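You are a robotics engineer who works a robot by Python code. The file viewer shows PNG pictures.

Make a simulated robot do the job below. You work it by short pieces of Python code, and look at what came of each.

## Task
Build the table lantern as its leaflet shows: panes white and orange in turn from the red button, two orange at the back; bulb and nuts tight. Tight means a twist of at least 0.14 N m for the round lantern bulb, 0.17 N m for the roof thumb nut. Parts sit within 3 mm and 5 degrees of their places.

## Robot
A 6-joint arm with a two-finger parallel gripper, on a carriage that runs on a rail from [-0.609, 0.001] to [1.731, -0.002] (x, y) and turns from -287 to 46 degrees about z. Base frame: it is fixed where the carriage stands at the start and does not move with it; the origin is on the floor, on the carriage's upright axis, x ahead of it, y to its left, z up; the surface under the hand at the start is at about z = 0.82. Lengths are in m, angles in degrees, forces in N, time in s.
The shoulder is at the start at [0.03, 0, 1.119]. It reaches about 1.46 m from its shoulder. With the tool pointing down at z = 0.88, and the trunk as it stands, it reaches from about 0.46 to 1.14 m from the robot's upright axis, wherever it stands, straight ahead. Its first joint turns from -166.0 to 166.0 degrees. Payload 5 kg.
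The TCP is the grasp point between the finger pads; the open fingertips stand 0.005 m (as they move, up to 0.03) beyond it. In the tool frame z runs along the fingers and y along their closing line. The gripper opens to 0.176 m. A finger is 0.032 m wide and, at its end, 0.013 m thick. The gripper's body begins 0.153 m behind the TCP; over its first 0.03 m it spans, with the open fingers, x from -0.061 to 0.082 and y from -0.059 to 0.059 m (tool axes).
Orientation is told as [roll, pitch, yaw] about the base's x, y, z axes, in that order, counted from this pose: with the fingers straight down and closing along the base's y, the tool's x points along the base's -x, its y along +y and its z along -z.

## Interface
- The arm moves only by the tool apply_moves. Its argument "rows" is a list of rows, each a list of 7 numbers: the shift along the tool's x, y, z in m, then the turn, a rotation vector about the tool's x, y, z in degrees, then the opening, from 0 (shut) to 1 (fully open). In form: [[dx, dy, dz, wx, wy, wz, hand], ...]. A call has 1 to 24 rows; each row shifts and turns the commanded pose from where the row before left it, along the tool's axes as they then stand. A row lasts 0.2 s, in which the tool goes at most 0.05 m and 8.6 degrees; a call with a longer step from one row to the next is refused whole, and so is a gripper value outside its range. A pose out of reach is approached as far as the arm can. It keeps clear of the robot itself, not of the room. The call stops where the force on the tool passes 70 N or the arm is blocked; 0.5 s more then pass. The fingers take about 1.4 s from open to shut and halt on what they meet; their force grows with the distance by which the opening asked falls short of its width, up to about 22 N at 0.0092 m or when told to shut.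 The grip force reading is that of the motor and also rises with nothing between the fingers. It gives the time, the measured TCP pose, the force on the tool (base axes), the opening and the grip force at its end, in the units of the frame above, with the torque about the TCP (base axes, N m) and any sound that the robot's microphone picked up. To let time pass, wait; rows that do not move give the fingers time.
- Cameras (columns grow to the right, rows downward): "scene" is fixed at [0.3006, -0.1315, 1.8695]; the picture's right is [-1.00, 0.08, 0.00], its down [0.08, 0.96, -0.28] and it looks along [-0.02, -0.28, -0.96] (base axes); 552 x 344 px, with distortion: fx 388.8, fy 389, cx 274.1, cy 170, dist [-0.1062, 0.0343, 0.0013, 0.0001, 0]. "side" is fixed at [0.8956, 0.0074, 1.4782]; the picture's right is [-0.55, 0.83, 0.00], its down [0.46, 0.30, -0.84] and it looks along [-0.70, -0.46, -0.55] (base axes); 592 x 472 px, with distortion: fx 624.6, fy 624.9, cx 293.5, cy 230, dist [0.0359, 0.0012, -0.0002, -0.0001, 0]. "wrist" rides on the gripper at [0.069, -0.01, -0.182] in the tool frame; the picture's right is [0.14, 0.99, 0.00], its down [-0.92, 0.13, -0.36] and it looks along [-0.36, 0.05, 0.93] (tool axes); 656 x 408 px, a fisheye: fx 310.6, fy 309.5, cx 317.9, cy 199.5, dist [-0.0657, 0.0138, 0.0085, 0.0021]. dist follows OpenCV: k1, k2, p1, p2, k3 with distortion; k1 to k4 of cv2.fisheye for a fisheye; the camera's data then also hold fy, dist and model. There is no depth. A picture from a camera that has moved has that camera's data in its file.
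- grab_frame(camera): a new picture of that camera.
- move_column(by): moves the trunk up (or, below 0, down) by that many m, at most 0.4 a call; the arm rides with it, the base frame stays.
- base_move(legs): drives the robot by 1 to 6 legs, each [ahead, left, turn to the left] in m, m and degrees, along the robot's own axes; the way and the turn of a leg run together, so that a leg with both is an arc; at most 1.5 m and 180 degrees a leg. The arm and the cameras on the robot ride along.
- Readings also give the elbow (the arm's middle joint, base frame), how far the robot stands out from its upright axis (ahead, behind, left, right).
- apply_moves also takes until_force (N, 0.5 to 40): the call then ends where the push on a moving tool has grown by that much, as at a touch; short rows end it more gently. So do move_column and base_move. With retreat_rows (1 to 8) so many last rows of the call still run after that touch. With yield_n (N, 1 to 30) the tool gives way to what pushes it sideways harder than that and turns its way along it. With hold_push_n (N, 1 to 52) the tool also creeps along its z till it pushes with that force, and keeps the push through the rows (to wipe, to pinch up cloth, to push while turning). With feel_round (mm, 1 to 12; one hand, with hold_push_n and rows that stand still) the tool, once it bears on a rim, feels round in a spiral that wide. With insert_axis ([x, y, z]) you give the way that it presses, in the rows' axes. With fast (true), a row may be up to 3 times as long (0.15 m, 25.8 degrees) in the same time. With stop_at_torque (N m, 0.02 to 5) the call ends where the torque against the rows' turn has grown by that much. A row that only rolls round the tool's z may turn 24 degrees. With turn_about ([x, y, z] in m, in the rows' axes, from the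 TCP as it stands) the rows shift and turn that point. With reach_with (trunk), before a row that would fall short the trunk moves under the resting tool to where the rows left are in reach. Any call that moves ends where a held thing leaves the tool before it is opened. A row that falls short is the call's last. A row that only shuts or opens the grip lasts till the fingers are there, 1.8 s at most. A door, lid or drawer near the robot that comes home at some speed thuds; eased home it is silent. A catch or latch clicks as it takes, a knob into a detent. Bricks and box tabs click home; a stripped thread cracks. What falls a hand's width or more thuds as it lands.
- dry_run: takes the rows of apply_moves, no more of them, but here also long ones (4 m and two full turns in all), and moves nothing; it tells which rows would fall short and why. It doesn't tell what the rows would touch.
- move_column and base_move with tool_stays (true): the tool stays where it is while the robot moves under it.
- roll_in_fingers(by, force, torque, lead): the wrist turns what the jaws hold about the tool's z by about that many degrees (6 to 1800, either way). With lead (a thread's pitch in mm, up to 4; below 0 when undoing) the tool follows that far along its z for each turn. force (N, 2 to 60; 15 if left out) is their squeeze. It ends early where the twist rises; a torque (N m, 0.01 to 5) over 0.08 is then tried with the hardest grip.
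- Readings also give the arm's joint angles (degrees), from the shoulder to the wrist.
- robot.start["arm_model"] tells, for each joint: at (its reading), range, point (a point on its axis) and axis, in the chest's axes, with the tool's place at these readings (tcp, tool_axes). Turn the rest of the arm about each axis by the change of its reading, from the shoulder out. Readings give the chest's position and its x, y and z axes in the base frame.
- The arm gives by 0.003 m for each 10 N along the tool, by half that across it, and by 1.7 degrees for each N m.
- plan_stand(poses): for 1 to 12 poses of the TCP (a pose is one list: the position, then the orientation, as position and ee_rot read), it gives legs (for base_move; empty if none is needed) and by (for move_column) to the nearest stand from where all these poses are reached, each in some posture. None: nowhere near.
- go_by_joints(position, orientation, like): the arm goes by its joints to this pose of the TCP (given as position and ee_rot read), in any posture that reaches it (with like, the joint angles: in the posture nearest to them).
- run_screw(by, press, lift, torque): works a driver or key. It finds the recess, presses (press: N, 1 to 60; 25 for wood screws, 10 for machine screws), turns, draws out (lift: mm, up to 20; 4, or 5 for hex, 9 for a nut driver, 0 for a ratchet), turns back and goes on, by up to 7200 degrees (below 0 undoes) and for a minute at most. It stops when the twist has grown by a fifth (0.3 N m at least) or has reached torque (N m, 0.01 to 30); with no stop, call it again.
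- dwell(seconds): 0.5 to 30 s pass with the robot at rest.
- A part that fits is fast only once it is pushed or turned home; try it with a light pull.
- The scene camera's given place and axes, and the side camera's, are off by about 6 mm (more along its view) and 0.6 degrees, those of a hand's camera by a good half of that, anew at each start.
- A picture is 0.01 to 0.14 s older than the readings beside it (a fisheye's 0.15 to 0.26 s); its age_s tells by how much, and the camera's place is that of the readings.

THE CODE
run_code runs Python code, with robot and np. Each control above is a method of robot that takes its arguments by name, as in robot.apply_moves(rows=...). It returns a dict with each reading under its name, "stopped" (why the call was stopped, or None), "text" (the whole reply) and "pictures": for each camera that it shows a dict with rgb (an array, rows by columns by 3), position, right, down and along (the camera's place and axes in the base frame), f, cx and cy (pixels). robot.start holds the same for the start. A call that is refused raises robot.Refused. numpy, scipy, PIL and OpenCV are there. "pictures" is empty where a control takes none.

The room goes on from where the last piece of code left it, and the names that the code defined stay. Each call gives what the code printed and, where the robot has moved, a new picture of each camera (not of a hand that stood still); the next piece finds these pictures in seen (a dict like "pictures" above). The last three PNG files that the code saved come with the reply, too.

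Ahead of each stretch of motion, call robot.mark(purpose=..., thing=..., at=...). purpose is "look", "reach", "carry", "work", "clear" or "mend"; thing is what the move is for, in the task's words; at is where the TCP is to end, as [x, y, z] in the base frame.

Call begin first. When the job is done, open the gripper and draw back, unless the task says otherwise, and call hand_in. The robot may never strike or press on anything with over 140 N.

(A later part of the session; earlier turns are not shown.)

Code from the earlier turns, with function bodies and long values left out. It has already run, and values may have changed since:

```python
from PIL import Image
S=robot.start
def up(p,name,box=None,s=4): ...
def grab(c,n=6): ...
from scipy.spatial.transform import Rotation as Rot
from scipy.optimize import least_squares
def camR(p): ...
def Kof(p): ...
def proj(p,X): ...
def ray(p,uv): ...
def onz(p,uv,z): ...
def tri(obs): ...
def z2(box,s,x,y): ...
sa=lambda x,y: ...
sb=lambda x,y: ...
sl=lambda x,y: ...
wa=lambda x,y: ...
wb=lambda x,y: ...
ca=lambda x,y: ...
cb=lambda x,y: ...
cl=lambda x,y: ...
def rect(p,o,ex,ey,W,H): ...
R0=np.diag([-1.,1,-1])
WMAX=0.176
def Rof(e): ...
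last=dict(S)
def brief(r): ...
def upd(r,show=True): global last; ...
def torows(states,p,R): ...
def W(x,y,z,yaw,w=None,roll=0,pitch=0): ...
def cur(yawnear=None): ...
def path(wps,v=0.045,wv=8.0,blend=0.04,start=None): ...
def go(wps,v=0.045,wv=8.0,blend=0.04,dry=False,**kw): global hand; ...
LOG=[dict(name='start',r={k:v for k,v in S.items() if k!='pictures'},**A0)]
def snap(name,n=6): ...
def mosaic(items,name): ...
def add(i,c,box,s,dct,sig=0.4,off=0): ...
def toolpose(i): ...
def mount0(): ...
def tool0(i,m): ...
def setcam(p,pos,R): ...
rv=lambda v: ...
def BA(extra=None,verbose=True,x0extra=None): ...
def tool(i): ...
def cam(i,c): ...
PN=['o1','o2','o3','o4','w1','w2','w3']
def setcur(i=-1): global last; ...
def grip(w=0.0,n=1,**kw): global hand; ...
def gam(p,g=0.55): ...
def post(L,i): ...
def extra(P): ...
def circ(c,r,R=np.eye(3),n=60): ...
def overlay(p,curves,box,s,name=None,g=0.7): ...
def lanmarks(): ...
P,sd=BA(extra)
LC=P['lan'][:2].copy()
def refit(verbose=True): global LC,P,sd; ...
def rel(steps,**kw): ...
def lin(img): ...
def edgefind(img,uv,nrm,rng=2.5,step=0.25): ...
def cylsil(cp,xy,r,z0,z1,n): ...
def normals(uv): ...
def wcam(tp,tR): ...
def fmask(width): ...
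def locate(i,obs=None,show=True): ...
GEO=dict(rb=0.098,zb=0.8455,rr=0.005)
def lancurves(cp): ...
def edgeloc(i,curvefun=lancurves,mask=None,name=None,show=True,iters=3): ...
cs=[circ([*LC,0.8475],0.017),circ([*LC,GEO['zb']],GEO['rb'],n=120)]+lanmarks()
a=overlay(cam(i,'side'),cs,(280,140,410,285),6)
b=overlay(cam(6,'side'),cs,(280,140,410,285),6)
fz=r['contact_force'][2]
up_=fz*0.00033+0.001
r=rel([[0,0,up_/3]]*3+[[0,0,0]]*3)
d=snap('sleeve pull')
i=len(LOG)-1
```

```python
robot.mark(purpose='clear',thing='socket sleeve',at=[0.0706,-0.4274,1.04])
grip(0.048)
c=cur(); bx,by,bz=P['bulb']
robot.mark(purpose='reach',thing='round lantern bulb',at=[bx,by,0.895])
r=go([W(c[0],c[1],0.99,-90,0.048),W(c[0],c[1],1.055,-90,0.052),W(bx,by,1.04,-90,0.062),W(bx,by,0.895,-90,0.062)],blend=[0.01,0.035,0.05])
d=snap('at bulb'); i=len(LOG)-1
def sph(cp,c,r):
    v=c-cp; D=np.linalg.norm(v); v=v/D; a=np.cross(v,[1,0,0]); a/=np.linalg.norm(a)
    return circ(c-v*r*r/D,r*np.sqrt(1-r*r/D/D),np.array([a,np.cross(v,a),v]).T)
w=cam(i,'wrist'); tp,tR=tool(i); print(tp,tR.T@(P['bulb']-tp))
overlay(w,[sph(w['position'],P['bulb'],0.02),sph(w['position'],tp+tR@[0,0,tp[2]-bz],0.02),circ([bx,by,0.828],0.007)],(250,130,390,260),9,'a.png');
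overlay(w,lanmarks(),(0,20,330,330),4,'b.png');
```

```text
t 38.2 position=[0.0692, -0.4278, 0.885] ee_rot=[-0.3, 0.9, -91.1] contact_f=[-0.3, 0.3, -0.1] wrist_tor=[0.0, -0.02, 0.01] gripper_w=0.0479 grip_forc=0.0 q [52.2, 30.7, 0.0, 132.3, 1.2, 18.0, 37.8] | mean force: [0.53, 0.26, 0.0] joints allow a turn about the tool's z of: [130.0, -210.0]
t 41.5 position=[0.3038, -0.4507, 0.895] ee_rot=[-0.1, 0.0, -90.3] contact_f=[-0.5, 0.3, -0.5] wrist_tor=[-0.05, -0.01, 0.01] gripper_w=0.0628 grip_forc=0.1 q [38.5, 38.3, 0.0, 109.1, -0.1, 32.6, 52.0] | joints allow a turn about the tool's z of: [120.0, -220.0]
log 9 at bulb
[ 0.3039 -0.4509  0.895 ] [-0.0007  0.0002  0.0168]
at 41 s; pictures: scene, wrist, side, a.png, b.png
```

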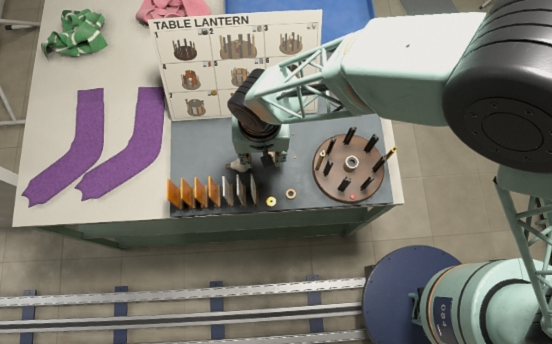

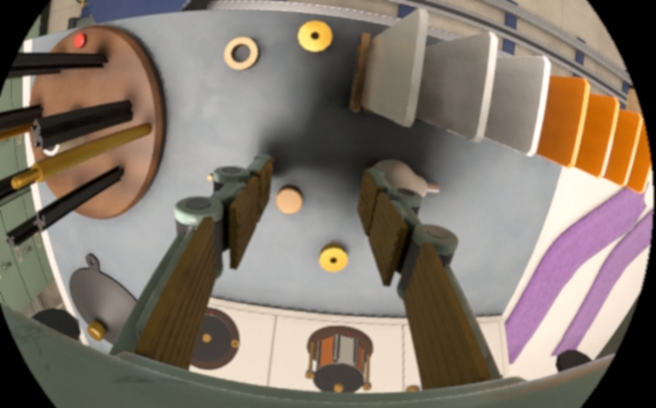

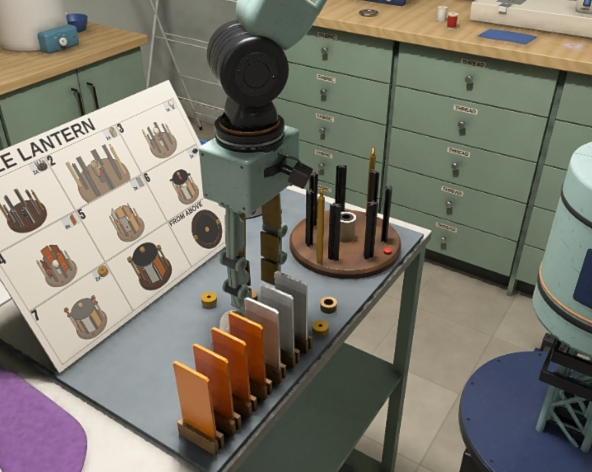

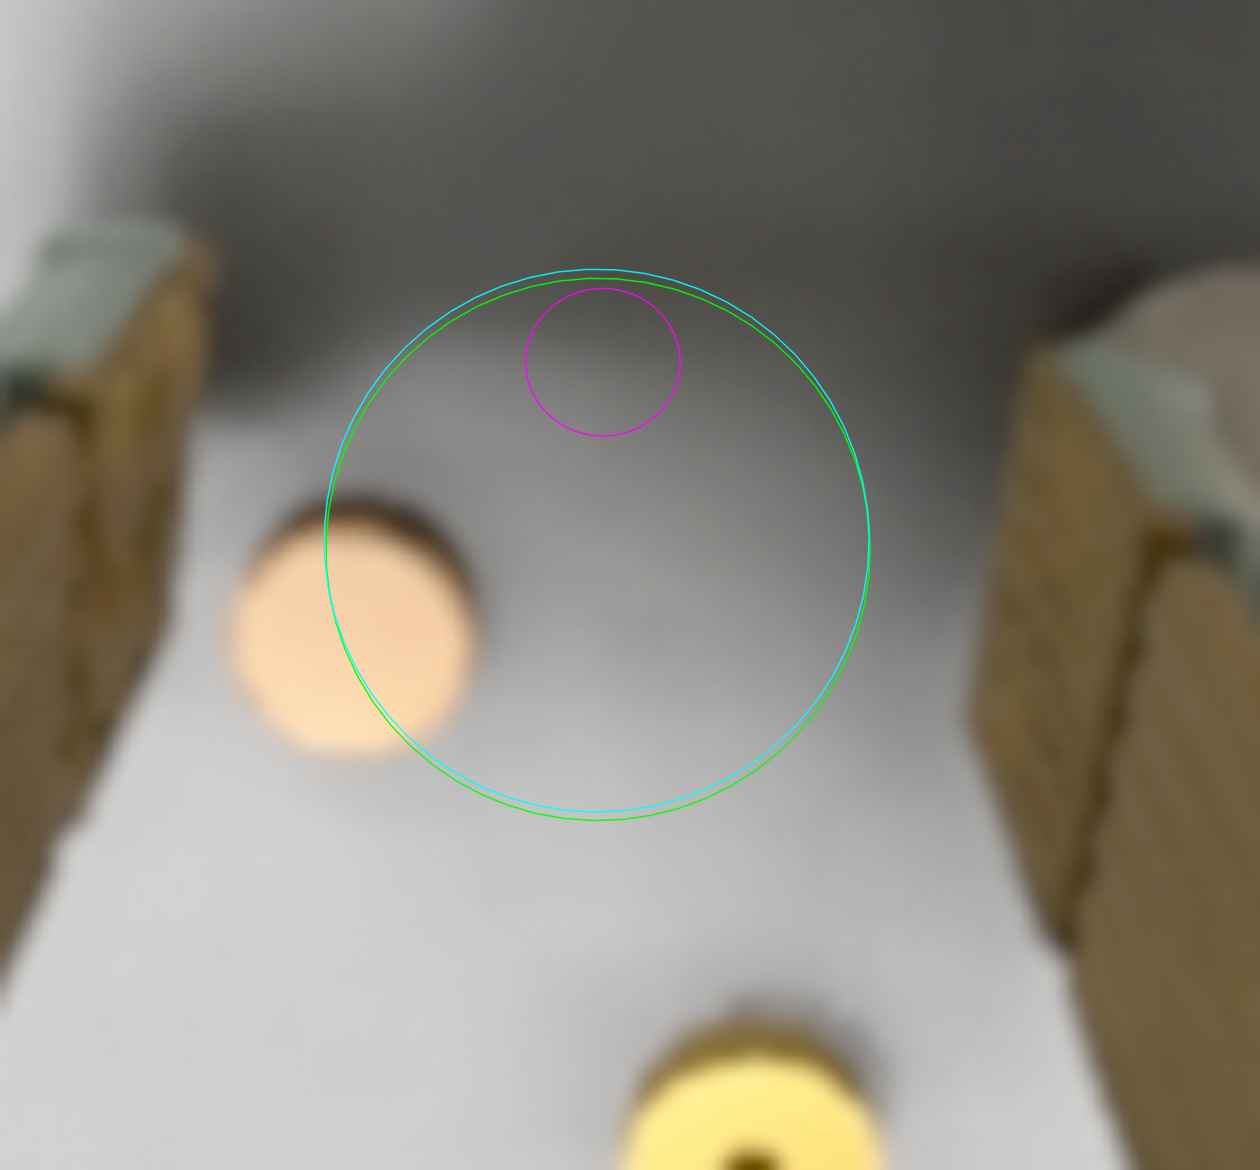

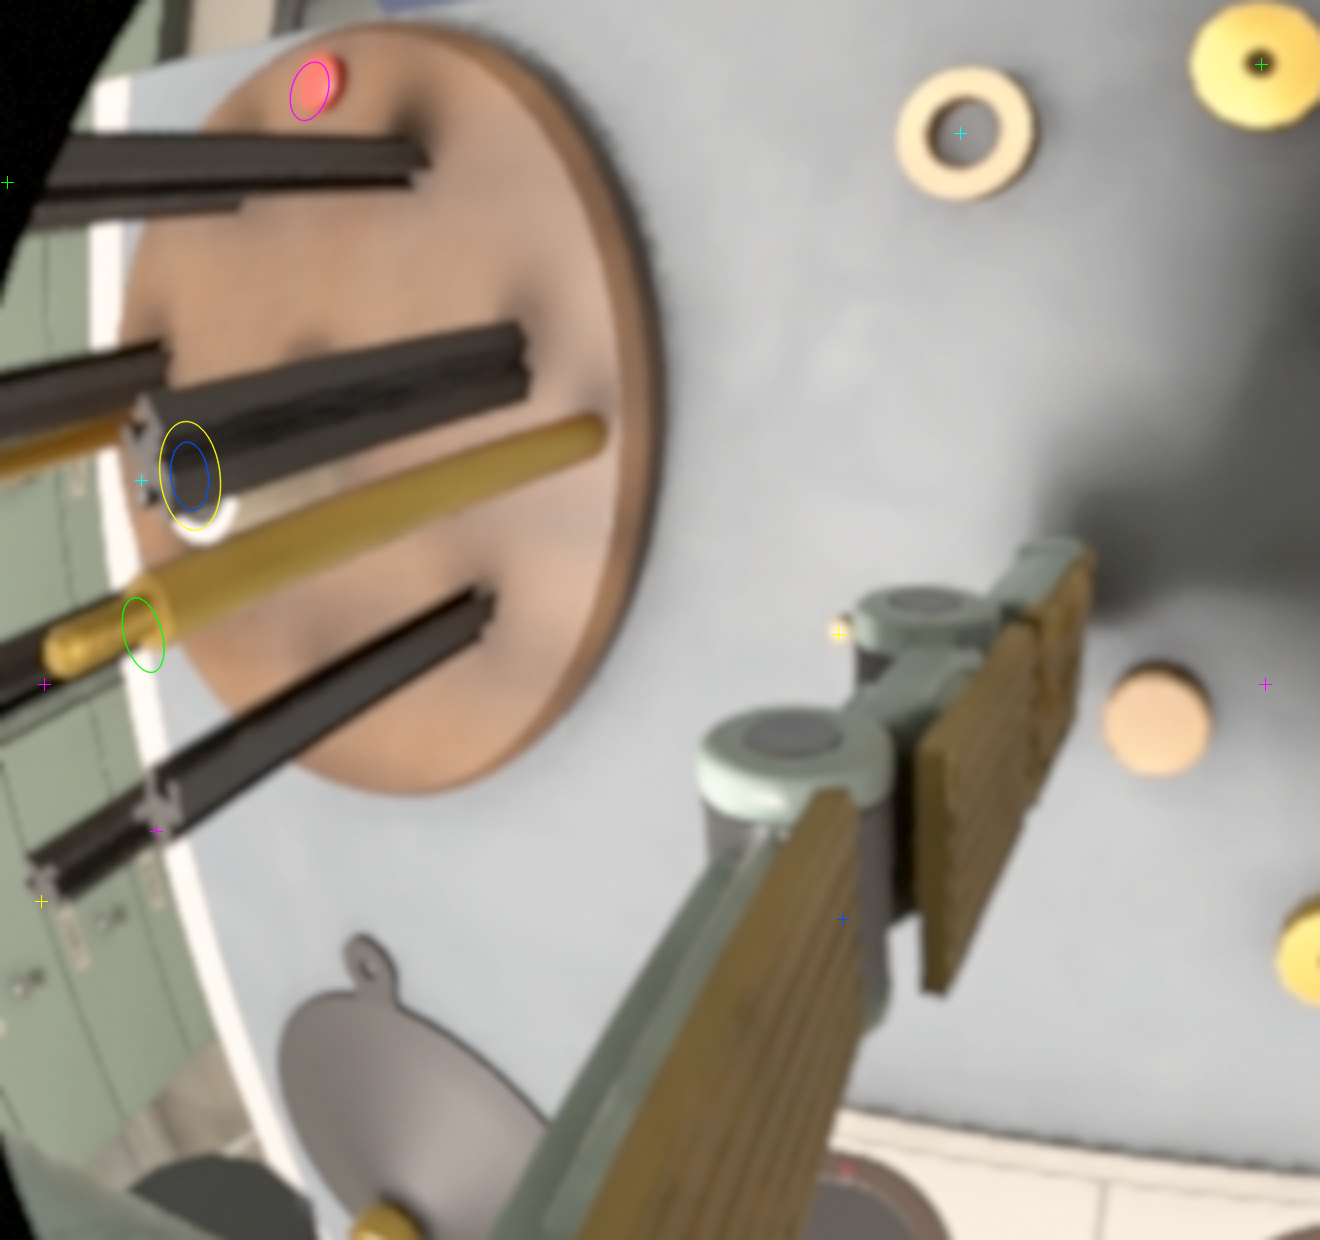

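```python
st0=np.array([0.0692,-0.4278,0.885,-0.3,0.9,-91.1,0.048/WMAX])
print(path([W(c[0],c[1],0.99,-90,0.048),W(c[0],c[1],1.055,-90,0.052),W(bx,by,1.04,-90,0.062),W(bx,by,0.895,-90,0.062)],blend=[0.01,0.035,0.05],start=st0))
d=snap('bulb down',10); i=len(LOG)-1
print(robot.grab_frame(camera='side').keys())
mosaic([(gam(LOG[9]['wrist']),(350,135,460,225),7),(gam(d['wrist']),(350,135,460,225),7)],'a.png')
mosaic([(gam(d['scene']),(210,140,270,200),12),(gam(d['side']),(200,285,270,355),10)],'b.png')
up(d['wrist'],'c.png',None,2)
```

```text
[[  0.0692  -0.4278   0.9018  -0.252    0.7561 -90.9242   0.2727]
 [  0.0692  -0.4278   0.9354  -0.1561   0.4684 -90.5725   0.2727]
 [  0.0692  -0.4278   0.9773  -0.0363   0.1088 -90.133    0.2727]
 [  0.0692  -0.4278   1.0193   0.       0.     -90.       0.283 ]
 [  0.089   -0.4298   1.0517   0.       0.     -90.       0.2995]
 [  0.1306  -0.434    1.0511   0.       0.     -90.       0.3103]
 [  0.1723  -0.4382   1.0484   0.       0.     -90.       0.3204]
 [  0.214   -0.4424   1.0458   0.       0.     -90.       0.3305]
 [  0.2556  -0.4466   1.043    0.       0.     -90.       0.3406]
 [  0.2929  -0.4504   1.0268   0.       0.     -90.       0.3496]
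 [  0.304   -0.4515   0.9873   0.       0.     -90.       0.3523]
 [  0.304   -0.4515   0.9454   0.       0.     -90.       0.3523]
 [  0.304   -0.4515   0.9118   0.       0.     -90.       0.3523]
 [  0.304   -0.4515   0.895    0.       0.     -90.       0.3523]]
log 10 bulb down
dict_keys(['stopped', 'text', 'taken', 'pictures'])
at 41 s; pictures: a.png, b.png, c.png
```

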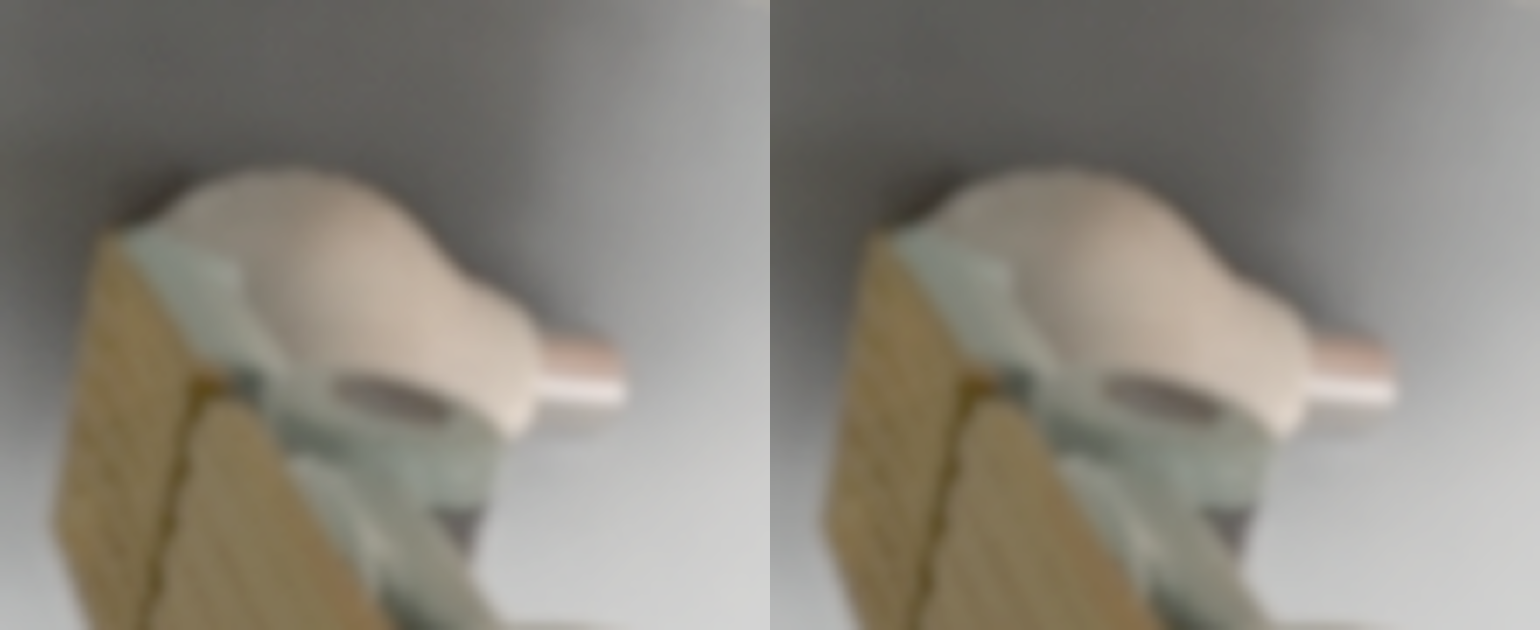

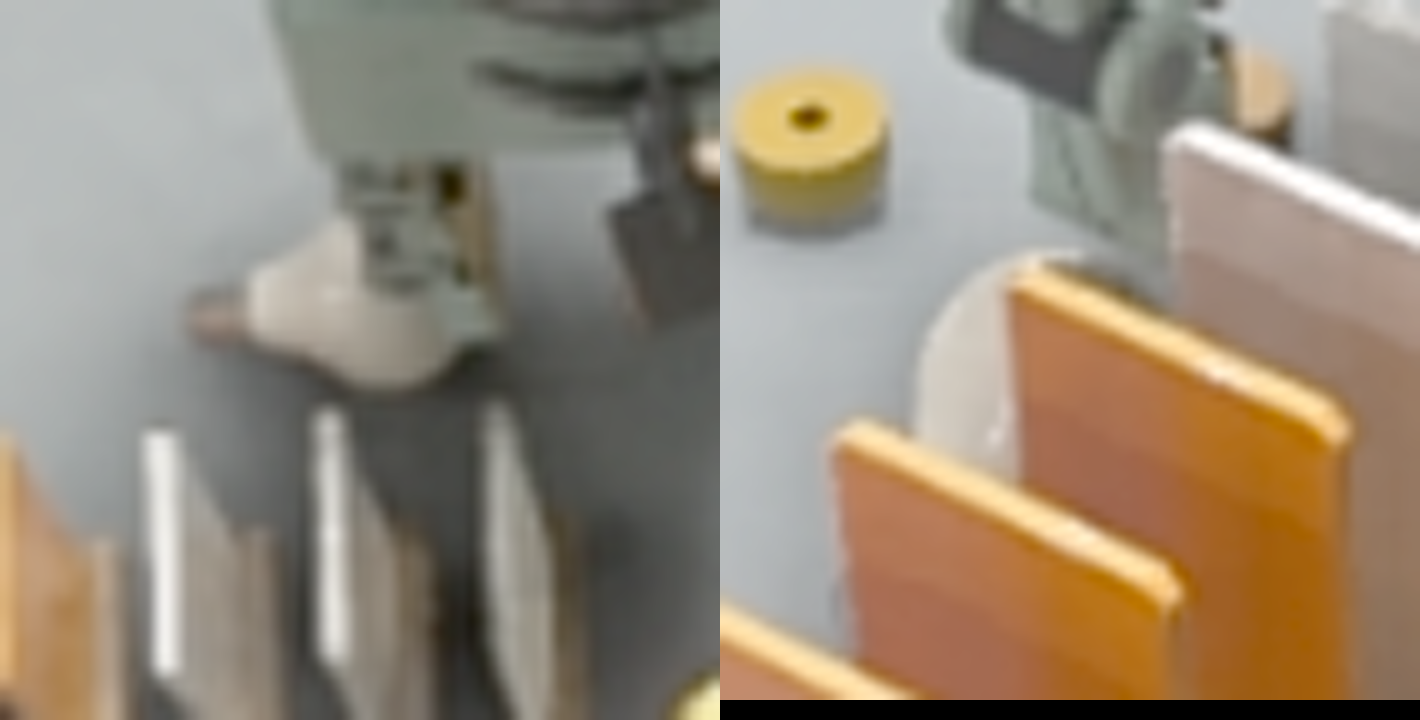

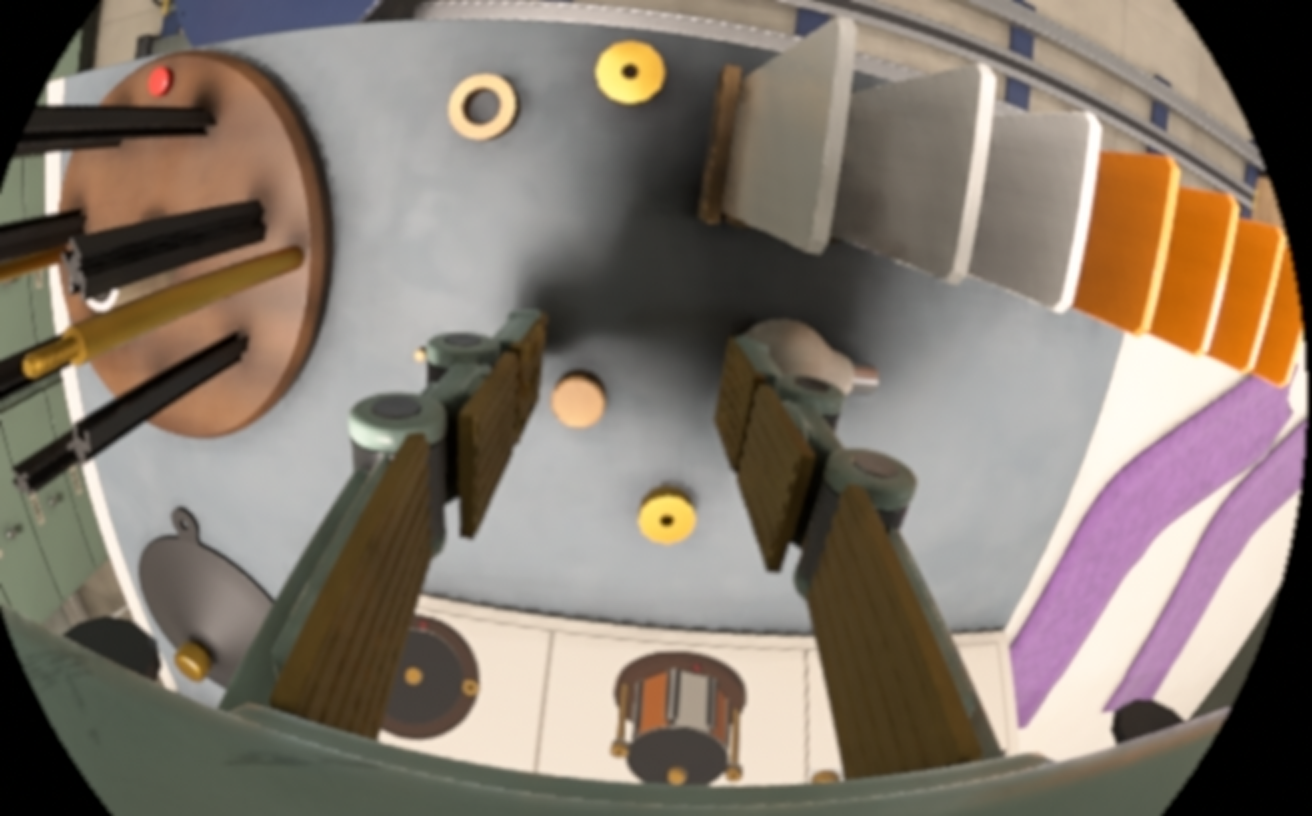

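```python
add(10,'wrist',(0,0),2,dict(nutA=(666.5,520.5),nutB=(630,71.5),ring=(482,107),peg=(579,403),lk=(413,676)))
locate(10)
def frame(b):
    b=b/np.linalg.norm(b); a=np.cross(b,[0.3,1,0.1]); a/=np.linalg.norm(a); return np.array([a,np.cross(b,a),b]).T
BL_=dict(L=0.05,r=0.006,n=0.035,rn=0.011)
def bulbcurves(cp,c,b):
    F=frame(b); return [sph(cp,c,0.02),circ(c+b*BL_['L'],BL_['r'],F),circ(c+b*BL_['n'],BL_['r'],F),circ(c+b*BL_['n'],BL_['rn'],F)]
w=cam(10,'wrist'); sc=cam(10,'scene'); si=cam(10,'side')
pts=[(w,z2((350,135),7,x,y)) for x,y in((165,215),(220,181),(285,167),(350,178),(410,218))]+[(sc,z2((210,140),12,x,y)) for x,y in((390,389),(440,368),(340,378),(335,222))]+[(si,z2((200,285),10,x-720,y)) for x,y in((916,385),(935,312),(985,265),(1050,249))]
def f(c): return [ (np.linalg.norm(np.cross(ray(p,uv)[0],c-p['position']))-0.02)/np.linalg.norm(c-p['position'])*p['f'] for p,uv in pts]
s=least_squares(f,[0.36,-0.455,0.848]); BC=s.x; print(BC,s.fun)
tip,e=tri([(w,z2((350,135),7,615,388)),(sc,z2((210,140),12,190,317))]); print(tip,e,np.linalg.norm(tip-BC))
tip=onz(w,z2((350,135),7,615,388),0.834); print(tip,np.linalg.norm(tip-BC))
Bb=(tip-BC)/np.linalg.norm(tip-BC); print(Bb)
a=overlay(w,bulbcurves(w['position'],BC,Bb),(350,135,460,225),8)
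b=overlay(sc,bulbcurves(sc['position'],BC,Bb),(210,140,270,200),12)
Image.fromarray(np.hstack([a,b])).save('a.png')
cs=lanmarks()
Image.fromarray(np.hstack([overlay(cam(j,'side'),cs,(280,140,410,285),6) for j in(8,10)])).save('b.png')
```

```text
corr [ 0.1704 -0.2436  1.3021] [-0.0036  0.0129  0.0672] res [ 0.6  0.8  0.3  0.4 -1.5 -1.3 -0.2  0.   0.9  0.4]
[ 0.3622 -0.4494  0.851 ] [ 0.8084  0.5755  0.5591  0.4418 -0.0788  0.0815 -0.0857  0.179   0.4054  1.8321  1.6853  0.8882 -0.2382]
[ 0.4081 -0.4521  0.8384] [array([-0. ,  0.3]), array([0. , 0.1])] 0.04768766214709382
[ 0.4101 -0.4531  0.834 ] 0.05100150852383584
[ 0.9402 -0.0718 -0.333 ]
at 41 s; pictures: a.png, b.png
```

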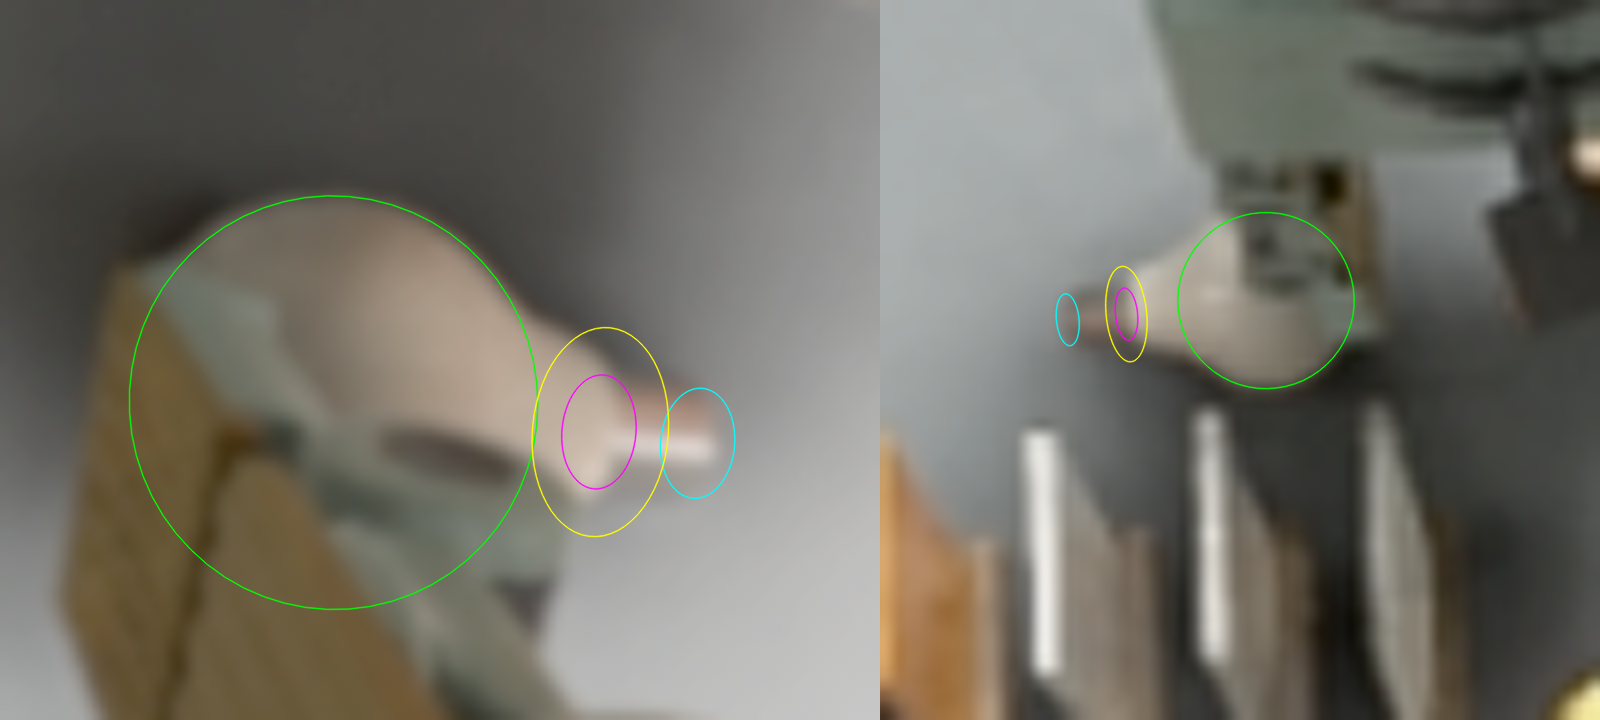

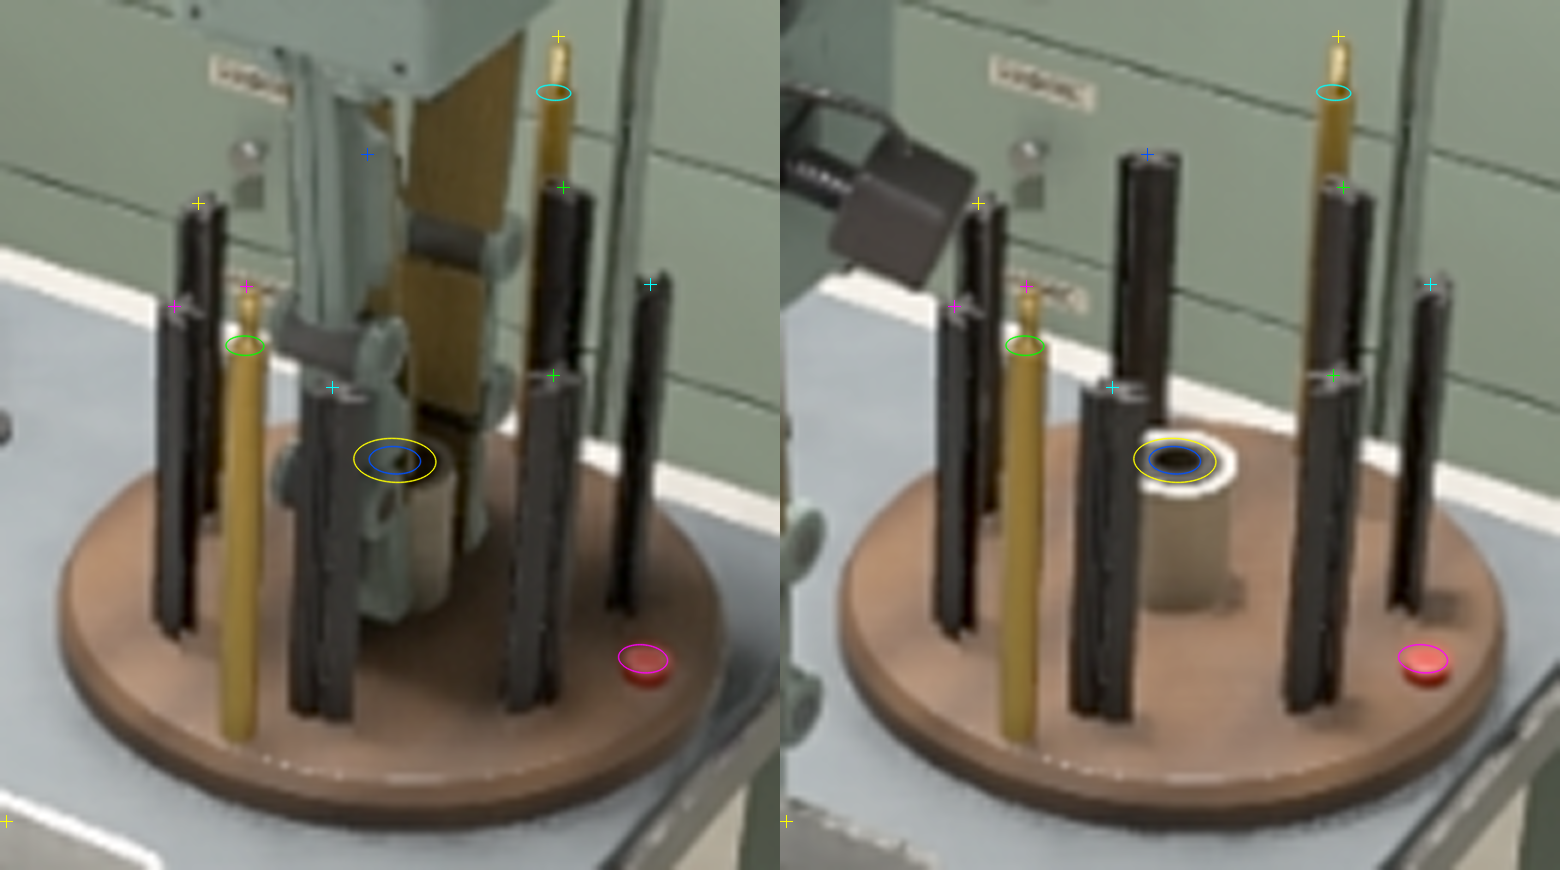

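```python
tp,tR=tool(1); w1=cam(1,'wrist'); s1=cam(1,'side')
for nm,uw,us in(('k1',z2((200,40),7,248,912),z2((70,200),8,929,584)),('k2',z2((0,40),6,1222,985),z2((70,200),8,900,291))):
    X,e=tri([(w1,uw),(s1,us)]); k=tR.T@(X-tp); print(nm,k,e)
    edge=z2((200,40),7,118,945) if nm=='k1' else z2((0,40),6,1073,1020)
    print(' outer',tR.T@(onz(w1,edge,X[2])-tp), 'half opening',0.0291)
print('rack end',onz(cam(10,'wrist'),z2((0,0),2,712,222),0.846),onz(cam(3,'wrist'),z2((385,80),8,795,472),0.828))
EP=[0,45,-150]; RP=Rof(EP); print(RP, RP.T@Bb)
BC=np.array([0.362,-0.4497,0.8497])
pre=BC-RP[:,2]*(0.020+0.06); print(pre)
c=cur()
wp=[W(c[0],c[1],0.95,-90,0.062),W(*(pre+[0,0,0.03]),-150,0.06,pitch=45),W(*pre,-150,0.06,pitch=45)]
go(wp,v=0.02,wv=7,blend=0.015,dry=True)
AM=S['arm_model']
def fk(q,chest=np.array([-0.2981,0.0006,1.119]),hd=0.19):
    p=np.array(AM['tcp']); R=np.array(AM['tool_axes']).T
    for j in range(6,-1,-1):
        if j==2: continue
        Q=rv(np.array(AM['axis'][j])*np.radians(q[j]-AM['at'][j])); o=np.array(AM['point'][j]); p=o+Q@(p-o); R=Q@R
    Z=rv([0,0,np.radians(hd)]); return chest+Z@p,Z@R
def ik(p,R,q0):
    def f(q):
        a,B=fk(q); return np.r_[(a-p)*10,Rot.from_matrix(B@R.T).as_rotvec(),q[2]*.01]
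    return least_squares(f,q0).x
print(fk(last['joint angles'])[0])
q=last['joint angles']
for s_ in path(wp,0.02,7,0.015): q=ik(s_[:3],Rof(s_[3:6]),q); print(np.round(q),s_)
```

```text
k1 [ 0.0162 -0.0476 -0.0135] [array([0.4, 0.5]), array([ 0.3, -0. ])]
 outer [ 0.0123 -0.0589 -0.0134] half opening 0.0291
k2 [ 0.0166 -0.0483 -0.0649] [array([0.3, 0.5]), array([0.2, 0. ])]
 outer [ 0.0123 -0.0604 -0.0648] half opening 0.0291
rack end [ 0.3262 -0.398   0.846 ] [ 0.324  -0.3982  0.828 ]
[[ 0.6124  0.5     0.6124]
 [ 0.3536 -0.866   0.3536]
 [ 0.7071 -0.     -0.7071]] [0.3149 0.5323 0.7858]
[ 0.313  -0.478   0.9063]
16 every row is in reach
[ 0.3038 -0.4516  0.8959]
[ 38.  38.  -0. 109.  -0.  33.  52.] [  0.3038  -0.4507   0.9026  -0.0862   0.     -90.2587   0.3523]
[ 38.  37.  -0. 109.  -0.  35.  52.] [  0.3038  -0.4507   0.9177  -0.0587   0.     -90.176    0.3523]
[ 39.  36.  -0. 108.   0.  36.  52.] [  0.3038  -0.4508   0.9367  -0.0242   0.1141 -90.2247   0.3522]
[ 40.  36.  -0. 106.   5.  41.  52.] [  0.3046  -0.4531   0.9439  -0.0088   3.9853 -95.3403   0.3513]
[ 42.  37.  -0. 104.  10.  44.  52.] [   0.3054   -0.4555    0.9453   -0.0041    7.9692 -100.6381    0.3503]
[ 44.  38.   0. 103.  15.  46.  52.] [   0.3062   -0.4579    0.9454   -0.0017   11.9498 -105.9383    0.3493]
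[ 45.  38.  -0. 103.  20.  48.  51.] [   0.3071   -0.4604    0.9448   -0.0005   15.9287 -111.2398    0.3483]
[ 47.  39.  -0. 103.  25.  49.  51.] [   0.3079   -0.4628    0.9439   -0.0001   19.9065 -116.5422    0.3472]
[ 49.  39.  -0. 103.  31.  49.  50.] [   0.3087   -0.4652    0.9427    0.       23.8837 -121.8449    0.3462]
[ 51.  40.   0. 104.  37.  50.  49.] [   0.3095   -0.4676    0.9413    0.       27.8608 -127.1478    0.3452]
[ 53.  40.  -0. 105.  43.  49.  47.] [   0.3103   -0.47      0.9396    0.       31.838  -132.4506    0.3442]
[ 54.  41.   0. 107.  50.  49.  44.] [   0.3111   -0.4724    0.9373    0.       35.8151 -137.7534    0.3432]
[ 56.  41.  -0. 110.  58.  49.  40.] [   0.3119   -0.4748    0.934     0.       39.7922 -143.0563    0.3422]
[ 57.  42.  -0. 112.  66.  49.  35.] [   0.3128   -0.4772    0.9279    0.       43.7693 -148.3591    0.3412]
[ 58.  43.  -0. 113.  70.  49.  32.] [   0.313    -0.478     0.9138    0.       45.     -150.        0.3409]
[ 58.  44.   0. 113.  71.  49.  31.] [   0.313    -0.478     0.9063    0.       45.     -150.        0.3409]
at 41 s; pictures: scene, wrist, side
```

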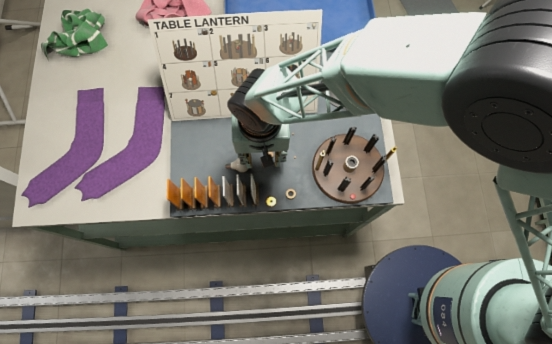

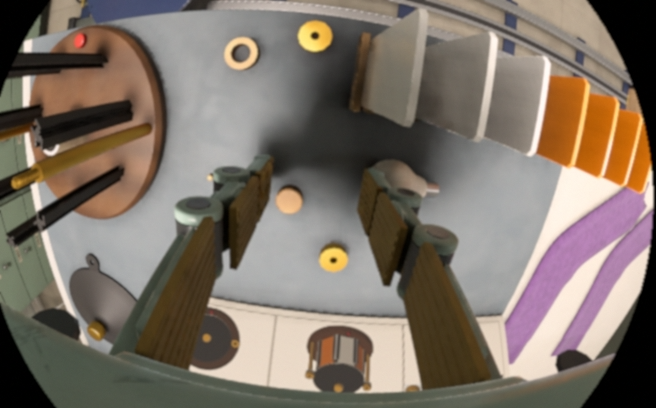

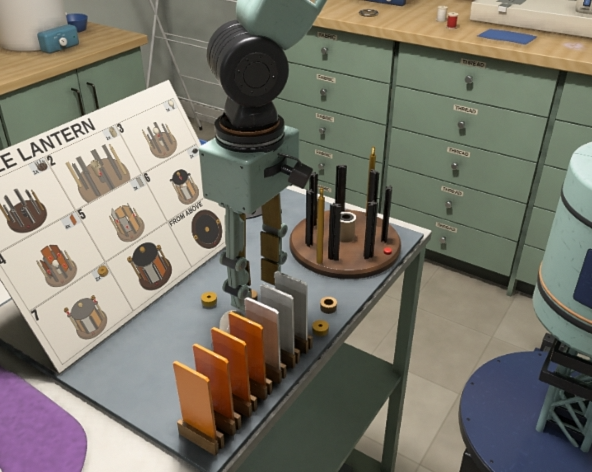

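```python
ZM=0.8285
def boxpts(x,y,z,st=0.006):
    g=[np.linspace(a,b,max(2,int(np.ceil(abs(b-a)/st))+1)) for a,b in(x,y,z)]
    G=np.stack(np.meshgrid(*g,indexing='ij'),-1); m=np.ones(G.shape[:3],bool); m[1:-1,1:-1,1:-1]=False
    return G[m]
BODY=np.vstack([boxpts((-.061,.055),(-.059,.059),(-.25,-.153),.01),boxpts((.05,.1),(-.035,.02),(-.225,-.17),.01),boxpts((-.09,-.05),(-.03,.03),(-.27,-.175),.01),boxpts((-.06,.06),(-.06,.06),(-.42,-.25),.015)])
def handpts(w):
    h=w/2; f=[boxpts((-.016,.016),(h,h+.014),(-.07,.0295),.003),boxpts((-.01,.01),(h,h+.02),(-.01,.012),.004),boxpts((-.012,.012),(h,h+.028),(-.065,-.013),.005)]
    for z in(-.0135,-.065):
        for x in np.linspace(-.018,.018,9):
            t=np.linspace(0,2*np.pi,20); f.append(np.c_[x+0*t,h+.0187+.0118*np.cos(t),z+.0118*np.sin(t)])
    L=boxpts((-.016,.016),(-.018,.013),(-.153,-.065)); L[:,1]+=np.interp(L[:,2],[-.153,-.065],[.04,h+.019]); f.append(L)
    f=np.vstack(f); return np.vstack([f,f*[1,-1,1],BODY])
def sdbox(X,c,hs,yaw=0):
    q=np.abs((X-c)@rv([0,0,np.radians(yaw)]))-hs; return np.linalg.norm(np.maximum(q,0),axis=1)+np.minimum(q.max(1),0)
def sdcyl(X,xy,r,z1,z0=0.8):
    q=np.c_[np.linalg.norm(X[:,:2]-xy[:2],axis=1)-r,np.abs(X[:,2]-(z0+z1)/2)-(z1-z0)/2]; return np.linalg.norm(np.maximum(q,0),axis=1)+np.minimum(q.max(1),0)
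OB={}
for k in PN:
    m=(P[k+'a']+P[k+'b'])/2
    OB[k]=lambda X,m=m:sdbox(X,[m[0],m[1],0.891],[.002,.027,.063])
    OB['rack'+k]=lambda X,m=m:sdbox(X,[m[0],m[1],0.838],[.0095,.03,.011])
OB['mat']=lambda X:X[:,2]-ZM
for k,r_ in(('ring',.014),('nutA',.0135),('nutB',.0135),('peg',.012)): OB[k]=lambda X,k=k,r_=r_:sdcyl(X,P[k],r_,P[k][2])
OB['posts']=lambda X:np.min([sdcyl(X,P['p%d'%j],.009,.955) for j in range(7)],0)
OB['rods']=lambda X:np.min([sdcyl(X,P[k],r_,z) for k in('rod1sh','rod2sh') for r_,z in((.005,.973),(.0026,.991))],0)
def sdleaf(X):
    o=np.array([0.138,-0.603,0.83]); ey=np.array([0,-0.148,0.268]); Ln=np.linalg.norm(ey); ey/=Ln; F=np.array([[1,0,0],ey,np.cross([1,0,0],ey)]).T
    return sdbox((X-o)@F,[0.211,Ln/2,-0.002],[0.211,Ln/2,0.004])
OB['leaf']=sdleaf
def clear(states,skip=(),n=5):
    best={}
    for j,s_ in enumerate(states):
        X=s_[:3]+handpts(s_[6]*WMAX)@Rof(s_[3:6]).T
        for k,f in OB.items():
            if k in skip: continue
            v=f(X).min()
            if k not in best or v<best[k][0]: best[k]=(v,j)
    print('clear(mm):',[(k,round(v*1e3),j) for k,(v,j) in sorted(best.items(),key=lambda t:t[1][0])[:n]],'of',len(states))
wp=[W(c[0]-0.004,c[1]-0.005,0.925,-90,0.062),W(0.305,-0.49,0.935,-120,0.06,pitch=22),W(*pre,-150,0.058,pitch=45)]
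clear(path(wp,0.015,6,0.015))
gp=BC-RP[:,2]*0.0205
clear(path([W(*gp,-150,0.056,pitch=45)],0.01,start=wp[-1]))
# place in ring
bt=RP.T@Bb
def placeR(bt,yaw):
    Rv=Rof([0,0,yaw]); b=Rv@bt; ax=np.cross(b,[0,0,-1]); return rv(ax/np.linalg.norm(ax)*np.arccos(-b[2]))@Rv
def eul(R):
    e=Rot.from_matrix(R@R0).as_euler('xyz',degrees=True)
    if e[2]>90: e[2]-=360
    return e
for yaw in(-210,-180,-150,-120,-90,-60,-30,0):
    Rr=placeR(bt,yaw); p=np.r_[P['ring'][:2],0.878]-Rr[:,2]*0.0205; e=eul(Rr)
    print(yaw,e,'lean',-Rr[:2,2],np.round(ik(p,Rr,[40,35,0,110,0,35,-yaw-40])))
    clear([np.r_[p,e,0.056/WMAX]])
```

```text
clear(mm): [('w3', 32, 15), ('nutA', 32, 15), ('peg', 32, 0), ('posts', 37, 15), ('w2', 39, 0)] of 16
clear(mm): [('mat', 4, 7), ('rackw2', 9, 7), ('w3', 10, 7), ('rackw3', 11, 7), ('w2', 14, 7)] of 8
-210 [ -34.11    -18.3544 -204.3252] lean [ 0.0066 -0.6184] [ 49.  46.   0. 104.  27.  64. 142.]
clear(mm): [('ring', 11, 0), ('mat', 15, 0), ('rods', 29, 0), ('nutB', 40, 0), ('posts', 44, 0)] of 1
-180 [ -34.11    -18.3544 -174.3252] lean [ 0.3149 -0.5323] [ 42.  49.   0.  96.  11.  72. 131.]
clear(mm): [('ring', 11, 0), ('mat', 15, 0), ('nutB', 44, 0), ('w3', 49, 0), ('peg', 54, 0)] of 1
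-150 [ -34.11    -18.3544 -144.3252] lean [ 0.5388 -0.3035] [ 34.  49.  -0.  94.  -3.  75. 118.]
clear(mm): [('ring', 11, 0), ('mat', 15, 0), ('w3', 19, 0), ('w2', 32, 0), ('nutB', 34, 0)] of 1
-120 [ -34.11    -18.3544 -114.3252] lean [0.6184 0.0066] [ 27.  48.   0.  99. -18.  69. 105.]
clear(mm): [('w3', -2, 0), ('w2', 2, 0), ('ring', 11, 0), ('w1', 12, 0), ('mat', 15, 0)] of 1
-90 [-34.11   -18.3544 -84.3252] lean [0.5323 0.3149] [ 20.  44.   0. 109. -34.  58.  96.]
clear(mm): [('w3', -2, 0), ('ring', 11, 0), ('nutB', 11, 0), ('w2', 13, 0), ('mat', 15, 0)] of 1
-60 [-34.11   -18.3544 -54.3252] lean [0.3035 0.5388] [ 16.  40.   0. 123. -58.  45.  96.]
clear(mm): [('ring', 11, 0), ('nutB', 13, 0), ('mat', 15, 0), ('w3', 32, 0), ('rackw3', 38, 0)] of 1
-30 [-34.11   -18.3544 -24.3252] lean [-0.0066  0.6184] [ 16.  36.   0. 137. -98.  37. 109.]
clear(mm): [('ring', 11, 0), ('nutB', 12, 0), ('mat', 15, 0), ('rods', 51, 0), ('posts', 55, 0)] of 1
0 [-34.11   -18.3544   5.6748] lean [-0.3149  0.5323] [ 24.  35.   0. 148.  33. -40. -57.]
clear(mm): [('ring', 11, 0), ('mat', 15, 0), ('nutB', 24, 0), ('rods', 49, 0), ('posts', 57, 0)] of 1
at 41 s; pictures: none, as the robot has not moved
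```

```python
robot.mark(purpose='mend',thing='round lantern bulb',at=[float(x) for x in gp])
r=go(wp,v=0.015,wv=6,blend=0.015)
d=snap('pre bulb'); i=len(LOG)-1
w=cam(i,'wrist'); sc=cam(i,'scene'); print(tool(i)[0],pre)
overlay(w,bulbcurves(w['position'],BC,Bb)+[P[k][None] for k in('nutA','nutB','w3a','w2a','w1a','o4a','o1a')],(190,60,450,260),6,'a.png')
overlay(sc,bulbcurves(sc['position'],BC,Bb),(210,130,280,200),12,'b.png');
```

```text
t 44.9 position=[0.3133, -0.4796, 0.9056] ee_rot=[-0.1, 44.8, -149.9] contact_f=[0.1, 0.6, -0.3] wrist_tor=[-0.01, -0.09, -0.06] gripper_w=0.0596 grip_forc=0.0 q [57.8, 43.7, 0.0, 113.1, 70.0, 48.5, 31.8] | joints allow a turn about the tool's z of: [140.0, -200.0]
log 11 pre bulb
[ 0.3147 -0.4791  0.906 ] [ 0.313  -0.478   0.9063]
at 45 s; pictures: scene, wrist, side, a.png, b.png
```

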